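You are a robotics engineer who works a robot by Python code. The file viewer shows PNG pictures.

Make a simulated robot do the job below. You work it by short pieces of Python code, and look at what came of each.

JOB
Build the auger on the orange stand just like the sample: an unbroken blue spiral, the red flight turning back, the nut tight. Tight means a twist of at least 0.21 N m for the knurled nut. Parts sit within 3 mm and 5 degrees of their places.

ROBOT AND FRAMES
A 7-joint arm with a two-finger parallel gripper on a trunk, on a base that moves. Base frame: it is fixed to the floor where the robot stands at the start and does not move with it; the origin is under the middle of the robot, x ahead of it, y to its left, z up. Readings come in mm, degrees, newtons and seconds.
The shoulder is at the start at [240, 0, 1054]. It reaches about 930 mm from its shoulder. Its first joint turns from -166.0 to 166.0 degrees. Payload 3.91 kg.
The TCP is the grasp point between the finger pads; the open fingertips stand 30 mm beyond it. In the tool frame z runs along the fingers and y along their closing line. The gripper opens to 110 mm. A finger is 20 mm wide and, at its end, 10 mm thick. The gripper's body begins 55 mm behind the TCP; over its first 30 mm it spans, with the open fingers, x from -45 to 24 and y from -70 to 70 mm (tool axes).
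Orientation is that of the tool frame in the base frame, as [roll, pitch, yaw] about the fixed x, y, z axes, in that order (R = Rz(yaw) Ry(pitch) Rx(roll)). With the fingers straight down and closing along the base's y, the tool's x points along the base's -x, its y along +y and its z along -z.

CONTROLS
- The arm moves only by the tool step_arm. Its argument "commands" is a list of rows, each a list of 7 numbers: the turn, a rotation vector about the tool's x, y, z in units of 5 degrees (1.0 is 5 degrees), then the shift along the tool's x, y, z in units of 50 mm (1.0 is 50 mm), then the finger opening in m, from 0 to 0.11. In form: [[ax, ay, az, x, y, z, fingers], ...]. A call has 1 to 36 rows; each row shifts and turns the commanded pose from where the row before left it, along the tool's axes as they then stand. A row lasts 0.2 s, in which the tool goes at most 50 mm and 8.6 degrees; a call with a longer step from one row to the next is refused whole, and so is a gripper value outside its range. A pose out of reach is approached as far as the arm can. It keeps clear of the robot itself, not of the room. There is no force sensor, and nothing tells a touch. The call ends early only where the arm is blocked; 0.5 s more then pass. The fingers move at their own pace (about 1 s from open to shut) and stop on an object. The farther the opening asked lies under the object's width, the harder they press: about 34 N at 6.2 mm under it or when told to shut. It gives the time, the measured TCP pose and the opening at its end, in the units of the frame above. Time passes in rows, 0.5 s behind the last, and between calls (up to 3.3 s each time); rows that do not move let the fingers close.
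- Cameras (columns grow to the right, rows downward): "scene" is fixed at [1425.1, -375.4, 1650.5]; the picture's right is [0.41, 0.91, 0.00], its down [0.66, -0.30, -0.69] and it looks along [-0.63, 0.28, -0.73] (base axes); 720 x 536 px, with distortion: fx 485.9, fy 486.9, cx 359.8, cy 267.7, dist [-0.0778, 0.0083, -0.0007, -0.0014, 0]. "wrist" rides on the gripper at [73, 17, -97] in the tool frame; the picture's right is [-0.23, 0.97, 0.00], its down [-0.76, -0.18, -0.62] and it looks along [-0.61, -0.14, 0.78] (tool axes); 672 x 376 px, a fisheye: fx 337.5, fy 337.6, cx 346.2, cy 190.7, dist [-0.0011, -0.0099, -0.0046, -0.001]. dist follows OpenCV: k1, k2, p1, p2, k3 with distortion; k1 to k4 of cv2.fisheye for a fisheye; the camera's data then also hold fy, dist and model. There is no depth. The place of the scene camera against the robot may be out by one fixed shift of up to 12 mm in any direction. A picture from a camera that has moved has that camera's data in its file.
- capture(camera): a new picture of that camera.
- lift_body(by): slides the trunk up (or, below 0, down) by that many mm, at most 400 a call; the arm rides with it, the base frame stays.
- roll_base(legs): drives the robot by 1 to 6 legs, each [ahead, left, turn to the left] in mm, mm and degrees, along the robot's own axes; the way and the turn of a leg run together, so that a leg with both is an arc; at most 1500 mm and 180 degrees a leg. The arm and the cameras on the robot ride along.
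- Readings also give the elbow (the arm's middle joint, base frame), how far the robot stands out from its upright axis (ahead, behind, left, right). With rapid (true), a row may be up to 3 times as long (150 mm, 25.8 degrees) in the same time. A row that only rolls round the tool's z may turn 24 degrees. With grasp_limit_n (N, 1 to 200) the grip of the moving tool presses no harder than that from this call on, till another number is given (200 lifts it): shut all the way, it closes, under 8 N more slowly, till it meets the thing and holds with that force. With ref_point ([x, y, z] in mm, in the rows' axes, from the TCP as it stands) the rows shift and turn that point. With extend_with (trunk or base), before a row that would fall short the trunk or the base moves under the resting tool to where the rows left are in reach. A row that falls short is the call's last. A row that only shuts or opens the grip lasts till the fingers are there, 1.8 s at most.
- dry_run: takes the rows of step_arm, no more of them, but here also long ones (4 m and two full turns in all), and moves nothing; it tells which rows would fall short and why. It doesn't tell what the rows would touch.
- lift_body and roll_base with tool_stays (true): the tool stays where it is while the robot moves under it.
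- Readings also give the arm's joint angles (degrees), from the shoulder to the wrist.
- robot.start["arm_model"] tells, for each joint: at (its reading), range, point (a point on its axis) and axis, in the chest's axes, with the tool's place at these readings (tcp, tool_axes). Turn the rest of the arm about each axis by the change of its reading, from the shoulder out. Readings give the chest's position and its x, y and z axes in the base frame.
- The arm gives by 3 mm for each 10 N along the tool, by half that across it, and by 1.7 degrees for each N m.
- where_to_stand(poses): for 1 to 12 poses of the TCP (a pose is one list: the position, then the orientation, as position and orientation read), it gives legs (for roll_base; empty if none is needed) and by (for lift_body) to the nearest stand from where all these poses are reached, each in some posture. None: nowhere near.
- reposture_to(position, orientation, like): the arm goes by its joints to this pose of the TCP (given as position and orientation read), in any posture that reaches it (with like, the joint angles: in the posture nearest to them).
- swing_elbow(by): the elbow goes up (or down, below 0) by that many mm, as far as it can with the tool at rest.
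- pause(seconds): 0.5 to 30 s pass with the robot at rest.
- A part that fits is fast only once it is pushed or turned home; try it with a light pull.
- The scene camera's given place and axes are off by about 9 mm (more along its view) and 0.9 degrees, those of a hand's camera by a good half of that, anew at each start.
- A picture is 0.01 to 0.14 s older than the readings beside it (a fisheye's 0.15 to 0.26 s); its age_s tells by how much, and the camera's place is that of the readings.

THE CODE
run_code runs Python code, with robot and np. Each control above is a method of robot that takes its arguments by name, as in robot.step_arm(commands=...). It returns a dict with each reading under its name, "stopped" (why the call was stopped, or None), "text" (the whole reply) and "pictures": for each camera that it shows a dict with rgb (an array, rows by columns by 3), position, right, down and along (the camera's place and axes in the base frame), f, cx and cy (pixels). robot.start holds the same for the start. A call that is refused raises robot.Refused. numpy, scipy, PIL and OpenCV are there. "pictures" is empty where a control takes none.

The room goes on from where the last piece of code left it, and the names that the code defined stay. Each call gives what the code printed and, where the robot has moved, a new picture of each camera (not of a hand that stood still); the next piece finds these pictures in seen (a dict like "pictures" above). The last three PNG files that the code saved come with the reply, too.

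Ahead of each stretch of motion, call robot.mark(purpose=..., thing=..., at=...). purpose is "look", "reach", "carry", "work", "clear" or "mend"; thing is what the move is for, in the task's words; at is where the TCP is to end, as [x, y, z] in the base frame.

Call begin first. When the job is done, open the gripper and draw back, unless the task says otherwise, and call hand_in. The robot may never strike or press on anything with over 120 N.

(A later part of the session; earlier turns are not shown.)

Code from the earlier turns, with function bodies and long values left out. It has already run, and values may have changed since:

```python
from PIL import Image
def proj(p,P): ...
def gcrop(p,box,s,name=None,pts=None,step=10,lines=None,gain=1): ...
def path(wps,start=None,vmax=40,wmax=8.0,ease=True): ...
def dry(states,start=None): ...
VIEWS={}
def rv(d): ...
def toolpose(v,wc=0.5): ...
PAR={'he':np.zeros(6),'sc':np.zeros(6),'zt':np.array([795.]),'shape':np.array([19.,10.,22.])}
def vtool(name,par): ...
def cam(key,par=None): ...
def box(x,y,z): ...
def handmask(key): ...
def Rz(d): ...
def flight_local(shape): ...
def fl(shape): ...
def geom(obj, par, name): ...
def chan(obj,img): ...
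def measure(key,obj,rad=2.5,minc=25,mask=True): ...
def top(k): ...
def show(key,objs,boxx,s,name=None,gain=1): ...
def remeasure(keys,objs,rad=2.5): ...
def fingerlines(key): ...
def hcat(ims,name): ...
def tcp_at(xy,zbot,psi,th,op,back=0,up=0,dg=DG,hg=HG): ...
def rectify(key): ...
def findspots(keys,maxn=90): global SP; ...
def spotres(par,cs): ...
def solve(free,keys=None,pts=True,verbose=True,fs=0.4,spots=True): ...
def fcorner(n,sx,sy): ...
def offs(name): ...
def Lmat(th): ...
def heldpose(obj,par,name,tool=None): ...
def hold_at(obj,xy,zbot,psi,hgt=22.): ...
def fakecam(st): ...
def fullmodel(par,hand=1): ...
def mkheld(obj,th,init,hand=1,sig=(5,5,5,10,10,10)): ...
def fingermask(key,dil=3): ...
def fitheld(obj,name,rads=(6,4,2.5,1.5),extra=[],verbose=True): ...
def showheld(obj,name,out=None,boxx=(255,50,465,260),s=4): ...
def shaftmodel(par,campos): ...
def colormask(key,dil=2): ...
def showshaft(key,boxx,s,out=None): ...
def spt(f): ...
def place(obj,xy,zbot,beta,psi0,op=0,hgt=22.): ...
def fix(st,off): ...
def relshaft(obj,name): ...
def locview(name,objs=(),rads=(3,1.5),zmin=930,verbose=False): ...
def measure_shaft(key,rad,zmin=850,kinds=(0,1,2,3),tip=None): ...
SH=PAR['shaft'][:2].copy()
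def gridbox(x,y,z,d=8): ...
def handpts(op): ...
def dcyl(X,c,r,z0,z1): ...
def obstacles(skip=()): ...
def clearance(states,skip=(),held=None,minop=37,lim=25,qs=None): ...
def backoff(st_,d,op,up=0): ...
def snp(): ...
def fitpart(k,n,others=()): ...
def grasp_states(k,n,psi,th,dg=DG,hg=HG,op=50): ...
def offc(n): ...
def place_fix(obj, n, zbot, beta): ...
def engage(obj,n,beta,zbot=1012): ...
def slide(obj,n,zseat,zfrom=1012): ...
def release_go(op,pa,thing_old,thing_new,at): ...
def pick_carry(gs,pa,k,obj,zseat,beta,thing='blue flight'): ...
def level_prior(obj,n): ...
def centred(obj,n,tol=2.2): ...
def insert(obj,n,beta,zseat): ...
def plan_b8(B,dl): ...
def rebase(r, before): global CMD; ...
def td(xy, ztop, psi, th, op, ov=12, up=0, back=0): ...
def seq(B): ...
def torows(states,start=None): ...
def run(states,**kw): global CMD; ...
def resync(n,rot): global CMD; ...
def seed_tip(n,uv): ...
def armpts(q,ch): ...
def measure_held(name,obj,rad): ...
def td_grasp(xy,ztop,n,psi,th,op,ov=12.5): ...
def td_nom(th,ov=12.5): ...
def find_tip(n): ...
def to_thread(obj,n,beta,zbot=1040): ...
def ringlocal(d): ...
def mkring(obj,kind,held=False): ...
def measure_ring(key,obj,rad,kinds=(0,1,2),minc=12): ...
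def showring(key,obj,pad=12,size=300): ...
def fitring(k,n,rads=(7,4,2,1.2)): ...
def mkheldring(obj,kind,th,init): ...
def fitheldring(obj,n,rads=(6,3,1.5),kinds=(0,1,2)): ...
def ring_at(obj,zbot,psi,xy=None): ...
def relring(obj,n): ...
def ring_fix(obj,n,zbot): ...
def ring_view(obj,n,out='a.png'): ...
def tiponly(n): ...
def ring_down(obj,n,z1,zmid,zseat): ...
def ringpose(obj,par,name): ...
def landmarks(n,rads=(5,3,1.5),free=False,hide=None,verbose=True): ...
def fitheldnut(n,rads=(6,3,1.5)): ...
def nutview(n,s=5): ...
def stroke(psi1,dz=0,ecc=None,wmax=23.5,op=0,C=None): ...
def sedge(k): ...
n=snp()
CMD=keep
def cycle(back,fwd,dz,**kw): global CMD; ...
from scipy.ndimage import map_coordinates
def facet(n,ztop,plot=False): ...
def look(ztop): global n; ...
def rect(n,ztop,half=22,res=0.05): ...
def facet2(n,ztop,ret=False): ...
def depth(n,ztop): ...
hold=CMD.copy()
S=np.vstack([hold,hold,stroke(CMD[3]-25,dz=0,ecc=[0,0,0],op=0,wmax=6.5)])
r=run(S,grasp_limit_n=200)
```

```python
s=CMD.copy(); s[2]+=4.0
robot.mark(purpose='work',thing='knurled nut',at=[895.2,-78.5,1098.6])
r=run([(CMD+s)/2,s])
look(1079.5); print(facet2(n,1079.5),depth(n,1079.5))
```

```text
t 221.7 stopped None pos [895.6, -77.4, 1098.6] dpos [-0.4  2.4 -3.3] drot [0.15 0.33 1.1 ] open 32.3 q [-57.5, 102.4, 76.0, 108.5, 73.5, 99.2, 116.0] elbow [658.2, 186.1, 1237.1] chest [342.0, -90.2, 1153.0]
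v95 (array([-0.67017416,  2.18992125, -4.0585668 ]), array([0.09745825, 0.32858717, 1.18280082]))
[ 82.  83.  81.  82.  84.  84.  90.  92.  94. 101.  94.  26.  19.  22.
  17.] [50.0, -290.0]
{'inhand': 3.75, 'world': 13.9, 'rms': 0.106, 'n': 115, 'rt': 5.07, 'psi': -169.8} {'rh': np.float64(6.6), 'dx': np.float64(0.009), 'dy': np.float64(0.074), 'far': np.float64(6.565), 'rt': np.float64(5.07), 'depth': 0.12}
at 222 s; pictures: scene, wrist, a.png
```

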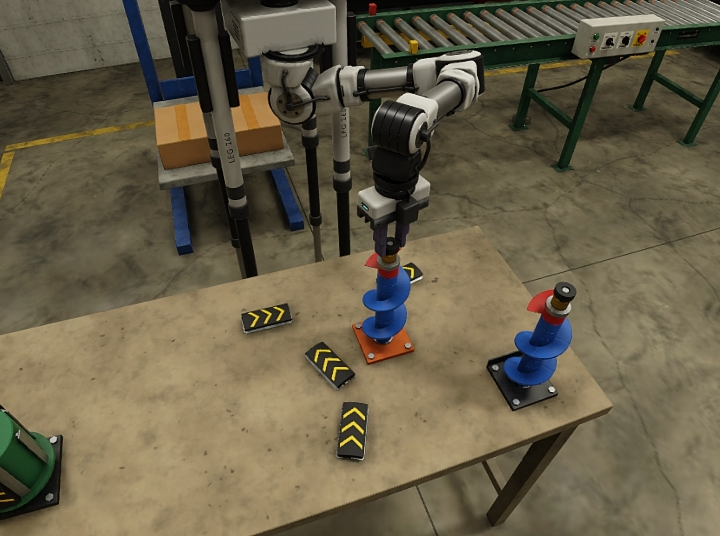

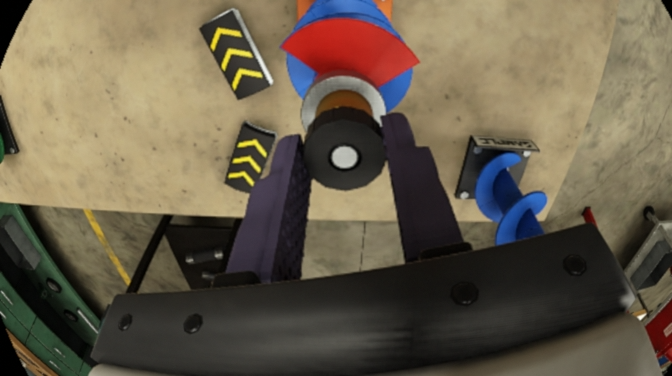

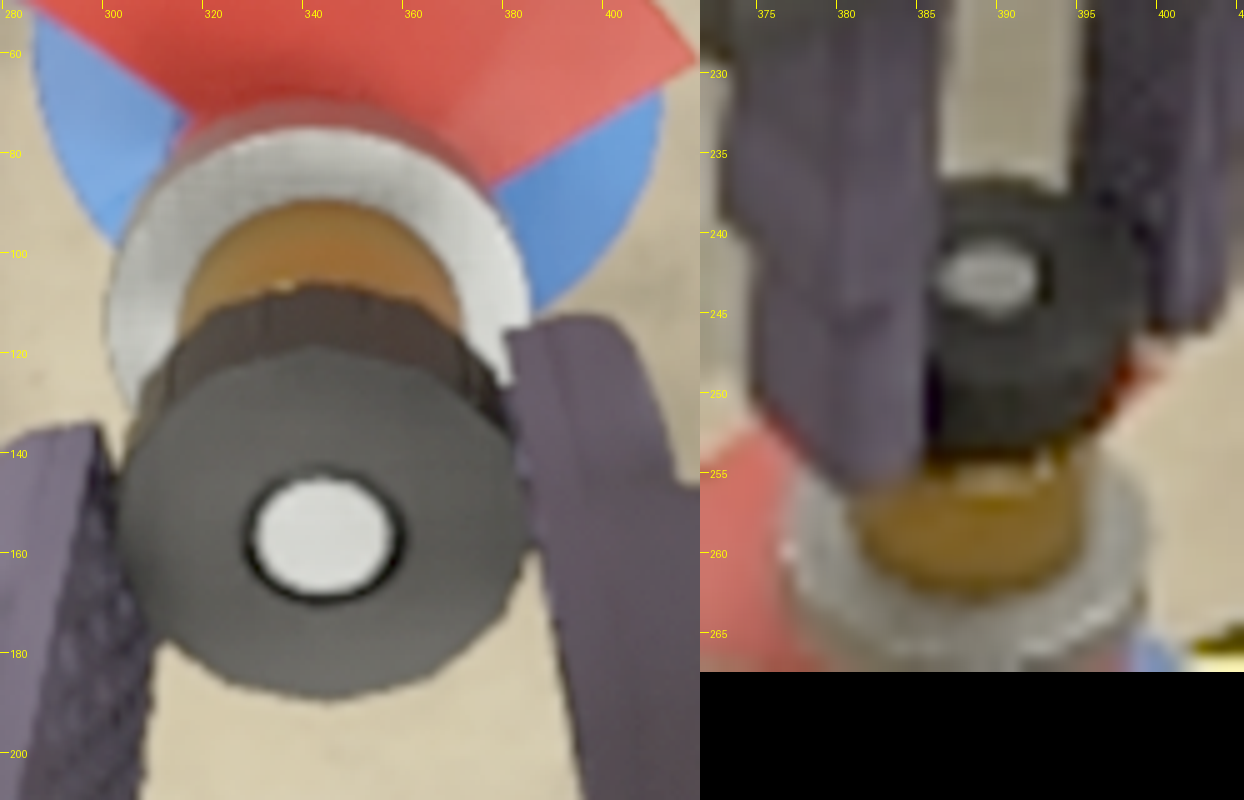

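```python
s=CMD.copy(); s[5]=62
robot.mark(purpose='clear',thing='knurled nut',at=[895.2,-78.5,1102.0])
r=run([s])
look(1079.5); print(facet2(n,1079.5),depth(n,1079.5))
```

```text
t 222.6 stopped None pos [896.1, -79.6, 1102.5] dpos [0.1 0.2 0.6] drot [0.15 0.33 0.2 ] open 61.9 q [-57.2, 102.5, 75.7, 108.0, 73.3, 99.6, 117.1] elbow [659.5, 183.8, 1239.7] chest [341.7, -90.4, 1153.4]
v96 (array([ 0.76650892, -0.06819094,  0.63676576]), array([0.1053802, 0.2539476, 0.2181623]))
[89. 87. 86. 86. 86. 85. 89. 91. 93. 99. 92. 29. 24. 27. 22.] [50.0, -290.0]
{'inhand': 3.75, 'world': 13.0, 'rms': 0.098, 'n': 125, 'rt': 5.12, 'psi': -170.8} {'rh': np.float64(6.55), 'dx': np.float64(0.106), 'dy': np.float64(0.018), 'far': np.float64(6.577), 'rt': np.float64(5.12), 'depth': 0.18}
at 223 s; pictures: scene, wrist, a.png
```

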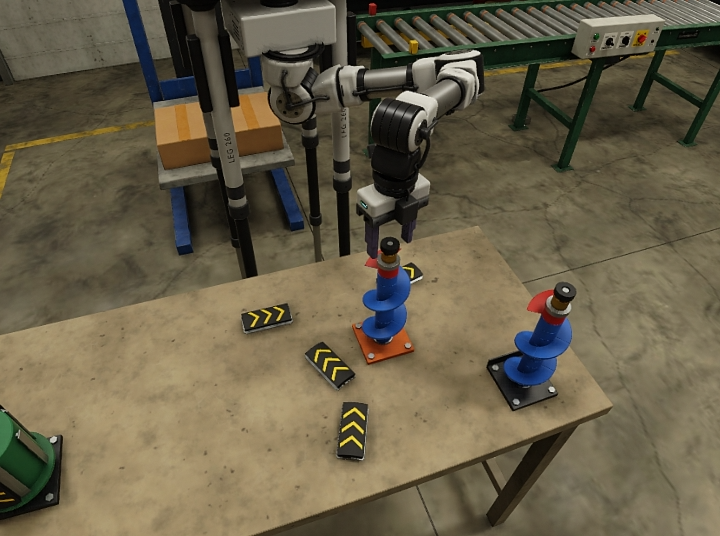

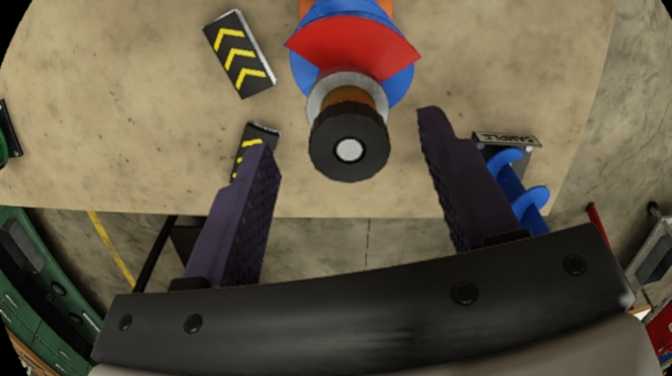

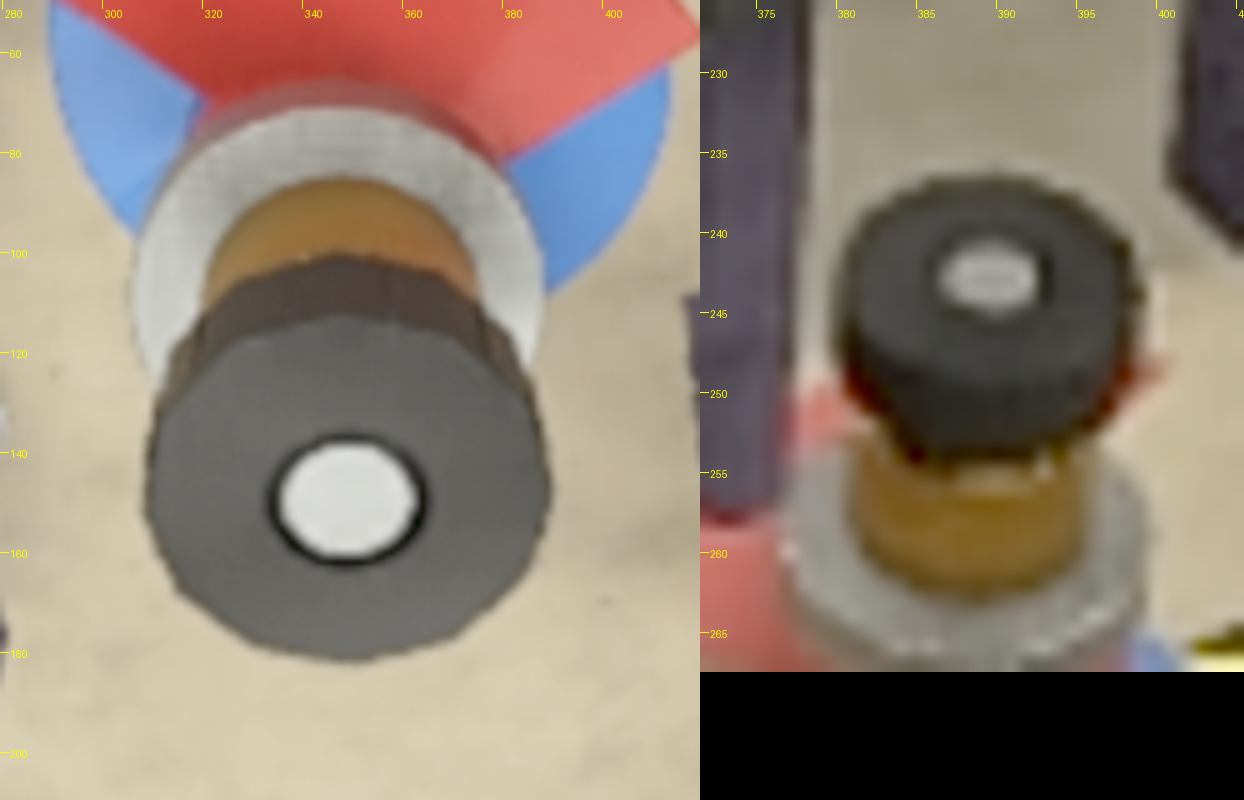

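```python
a=CMD.copy()
w1=a.copy(); w1[2]+=45; w1[5]=75
w2=a.copy(); w2[:3]=[790,-90,1230]; w2[5]=90
S=path([w1,w2],vmax=35); print(S.round(0)); print(dry(S))
robot.mark(purpose='clear',thing='auger',at=[790,-90,1230])
r=run(S)
n=snp()
hcat([gcrop(cam((n,'s')),(340,225,435,375),6,gain=1.3,step=20),gcrop(cam((n,'s')),(480,270,590,420),6,gain=1.3,step=20)],'a.png')
```

```text
[[ 896.  -80. 1118. -171.    0.   67.]
 [ 896.  -80. 1149. -171.    0.   75.]
 [ 885.  -81. 1178. -171.    0.   82.]
 [ 862.  -83. 1200. -171.    0.   86.]
 [ 835.  -86. 1215. -171.    0.   89.]
 [ 805.  -89. 1226. -171.    0.   90.]
 [ 790.  -90. 1230. -171.    0.   90.]]
every row is in reach
t 224.8 stopped None pos [790.0, -87.0, 1230.7] dpos [0.  3.  0.7] drot [-0.23  0.17  0.1 ] open 89.7 q [-65.0, 111.4, 56.5, 114.6, 54.5, 108.4, 108.9] elbow [607.9, 192.2, 1301.2] chest [342.3, -91.3, 1153.1]
at 225 s; pictures: scene, wrist, a.png
```

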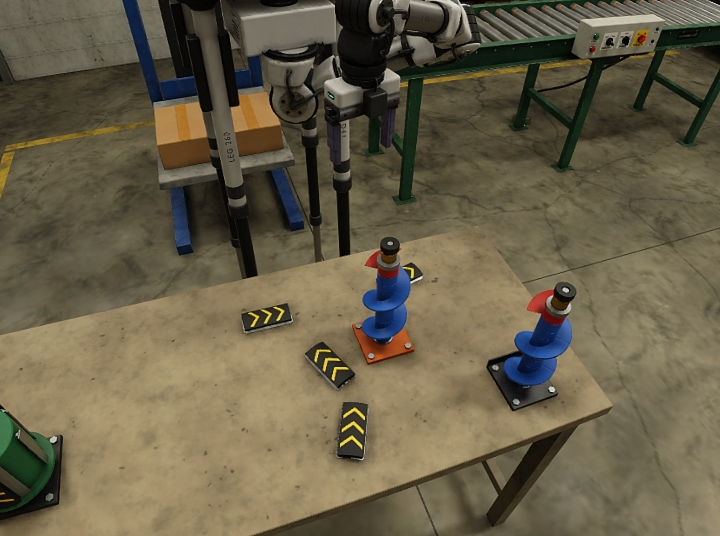

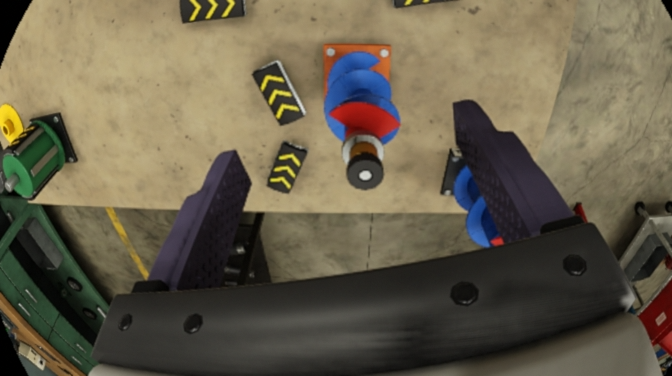

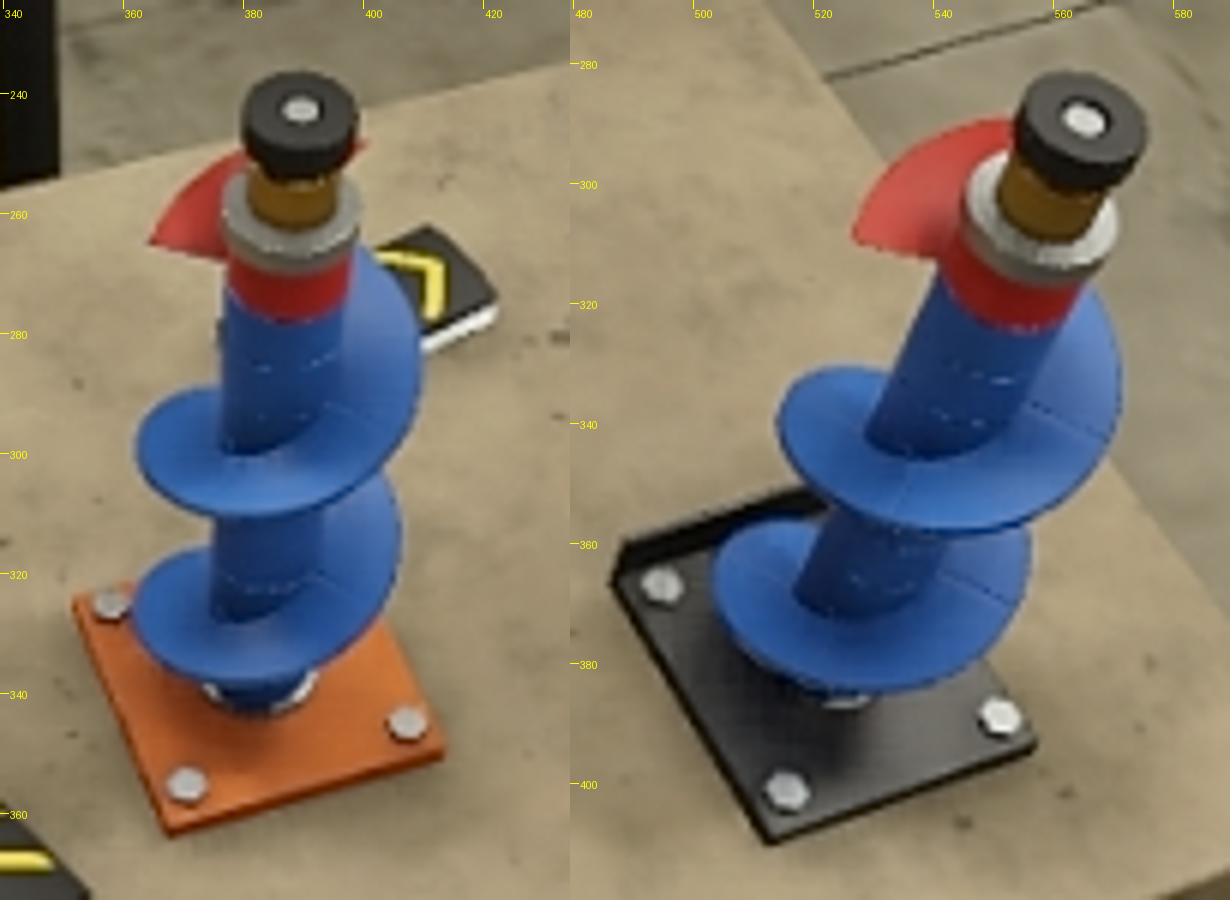

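```python
s0=robot.start['pictures']['scene']['rgb']; s1=cam((n,'s'))['rgb']
hcat([Image.fromarray(s0).crop((0,200,640,536)).resize((960,504)),Image.fromarray(s1).crop((0,200,640,536)).resize((960,504))],'a.png')
hcat([gcrop(cam((k,'s')),(350,240,425,350),7,gain=1.3,step=20) for k in ('v78',n)]+[gcrop(cam((n,'w')),(305,35,420,200),4.6,gain=1.4,step=20)],'b.png')
d=np.abs(cam(('v78','s'))['rgb'].astype(float)-s1)[258:365,350:415]; print(d.mean(),np.percentile(d,99))
```

```text
2.2960939372154328 20.0
at 225 s; pictures: a.png, b.png
```

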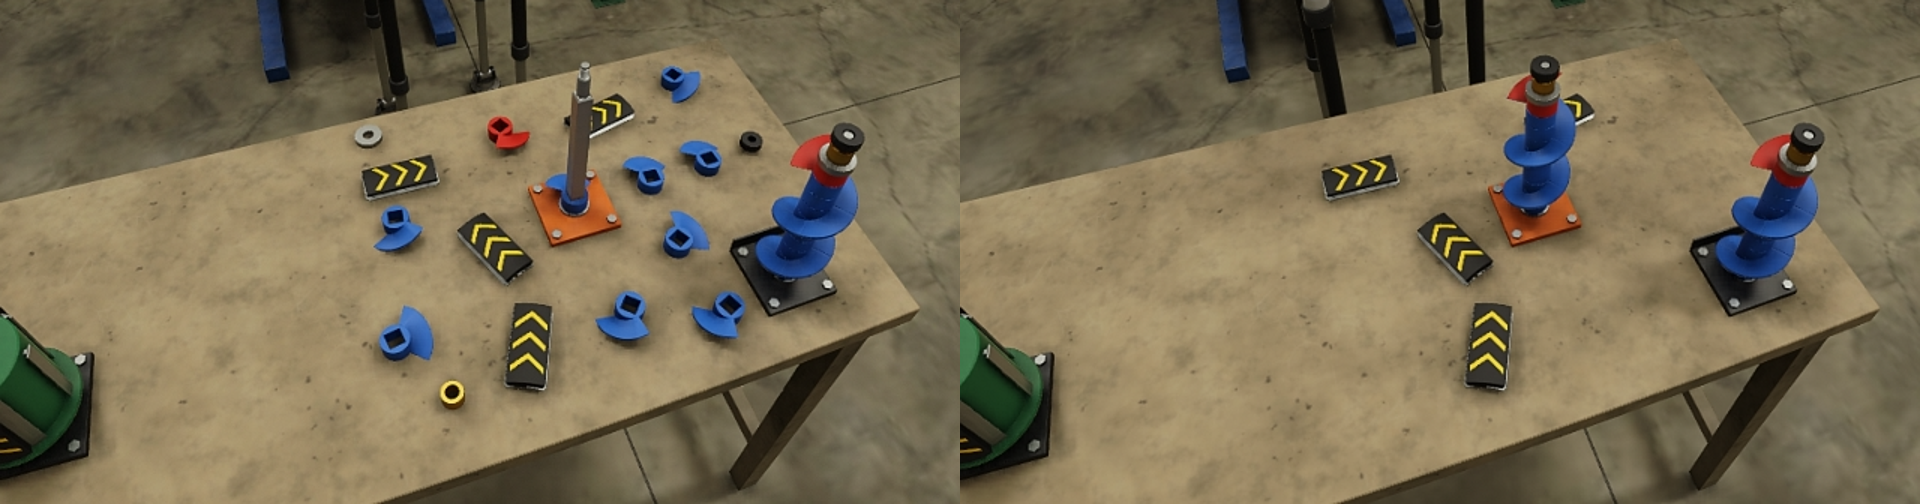

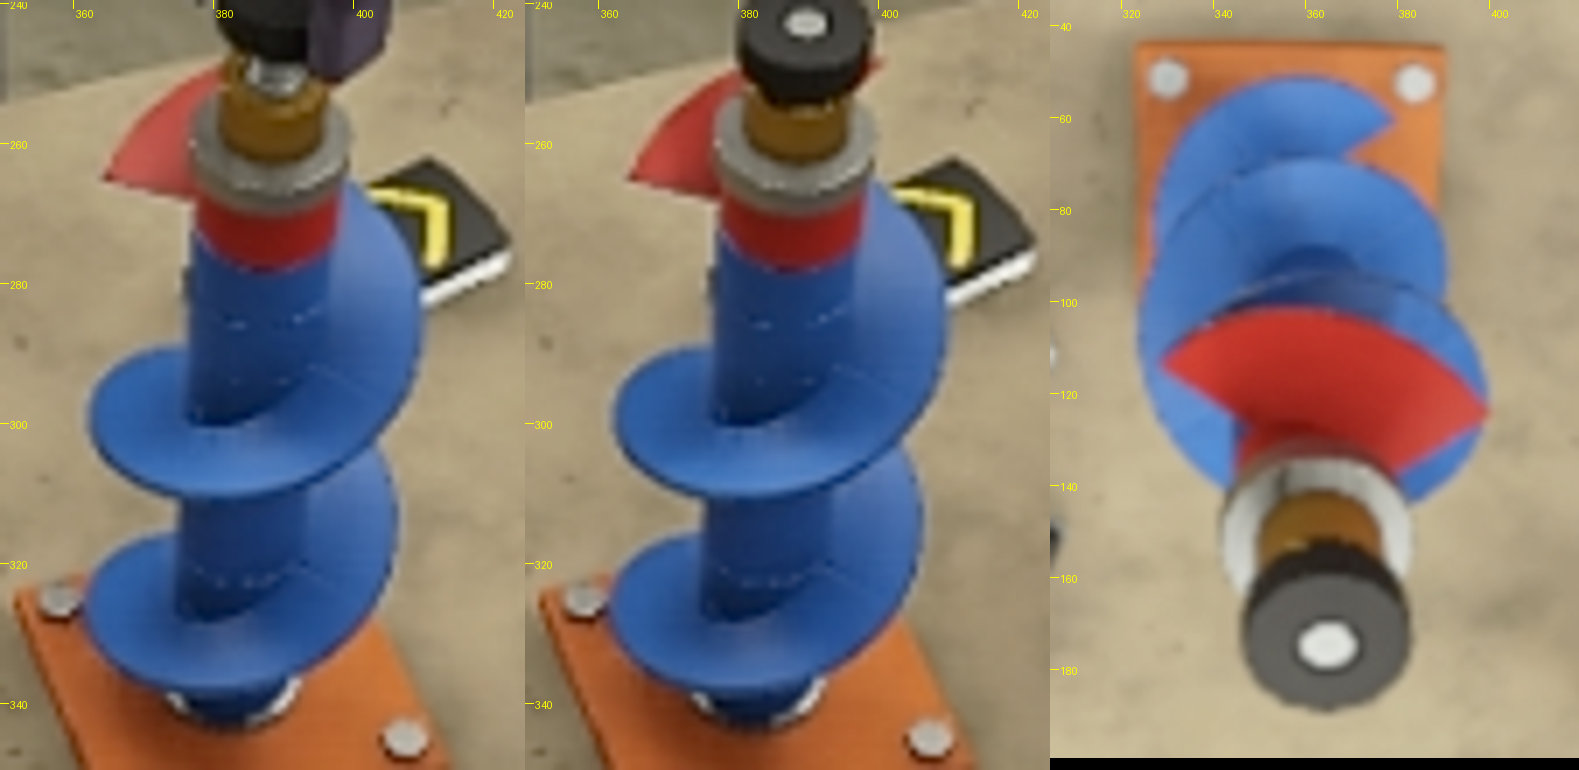

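Request:
hand_in()

```text
Handed in.
```

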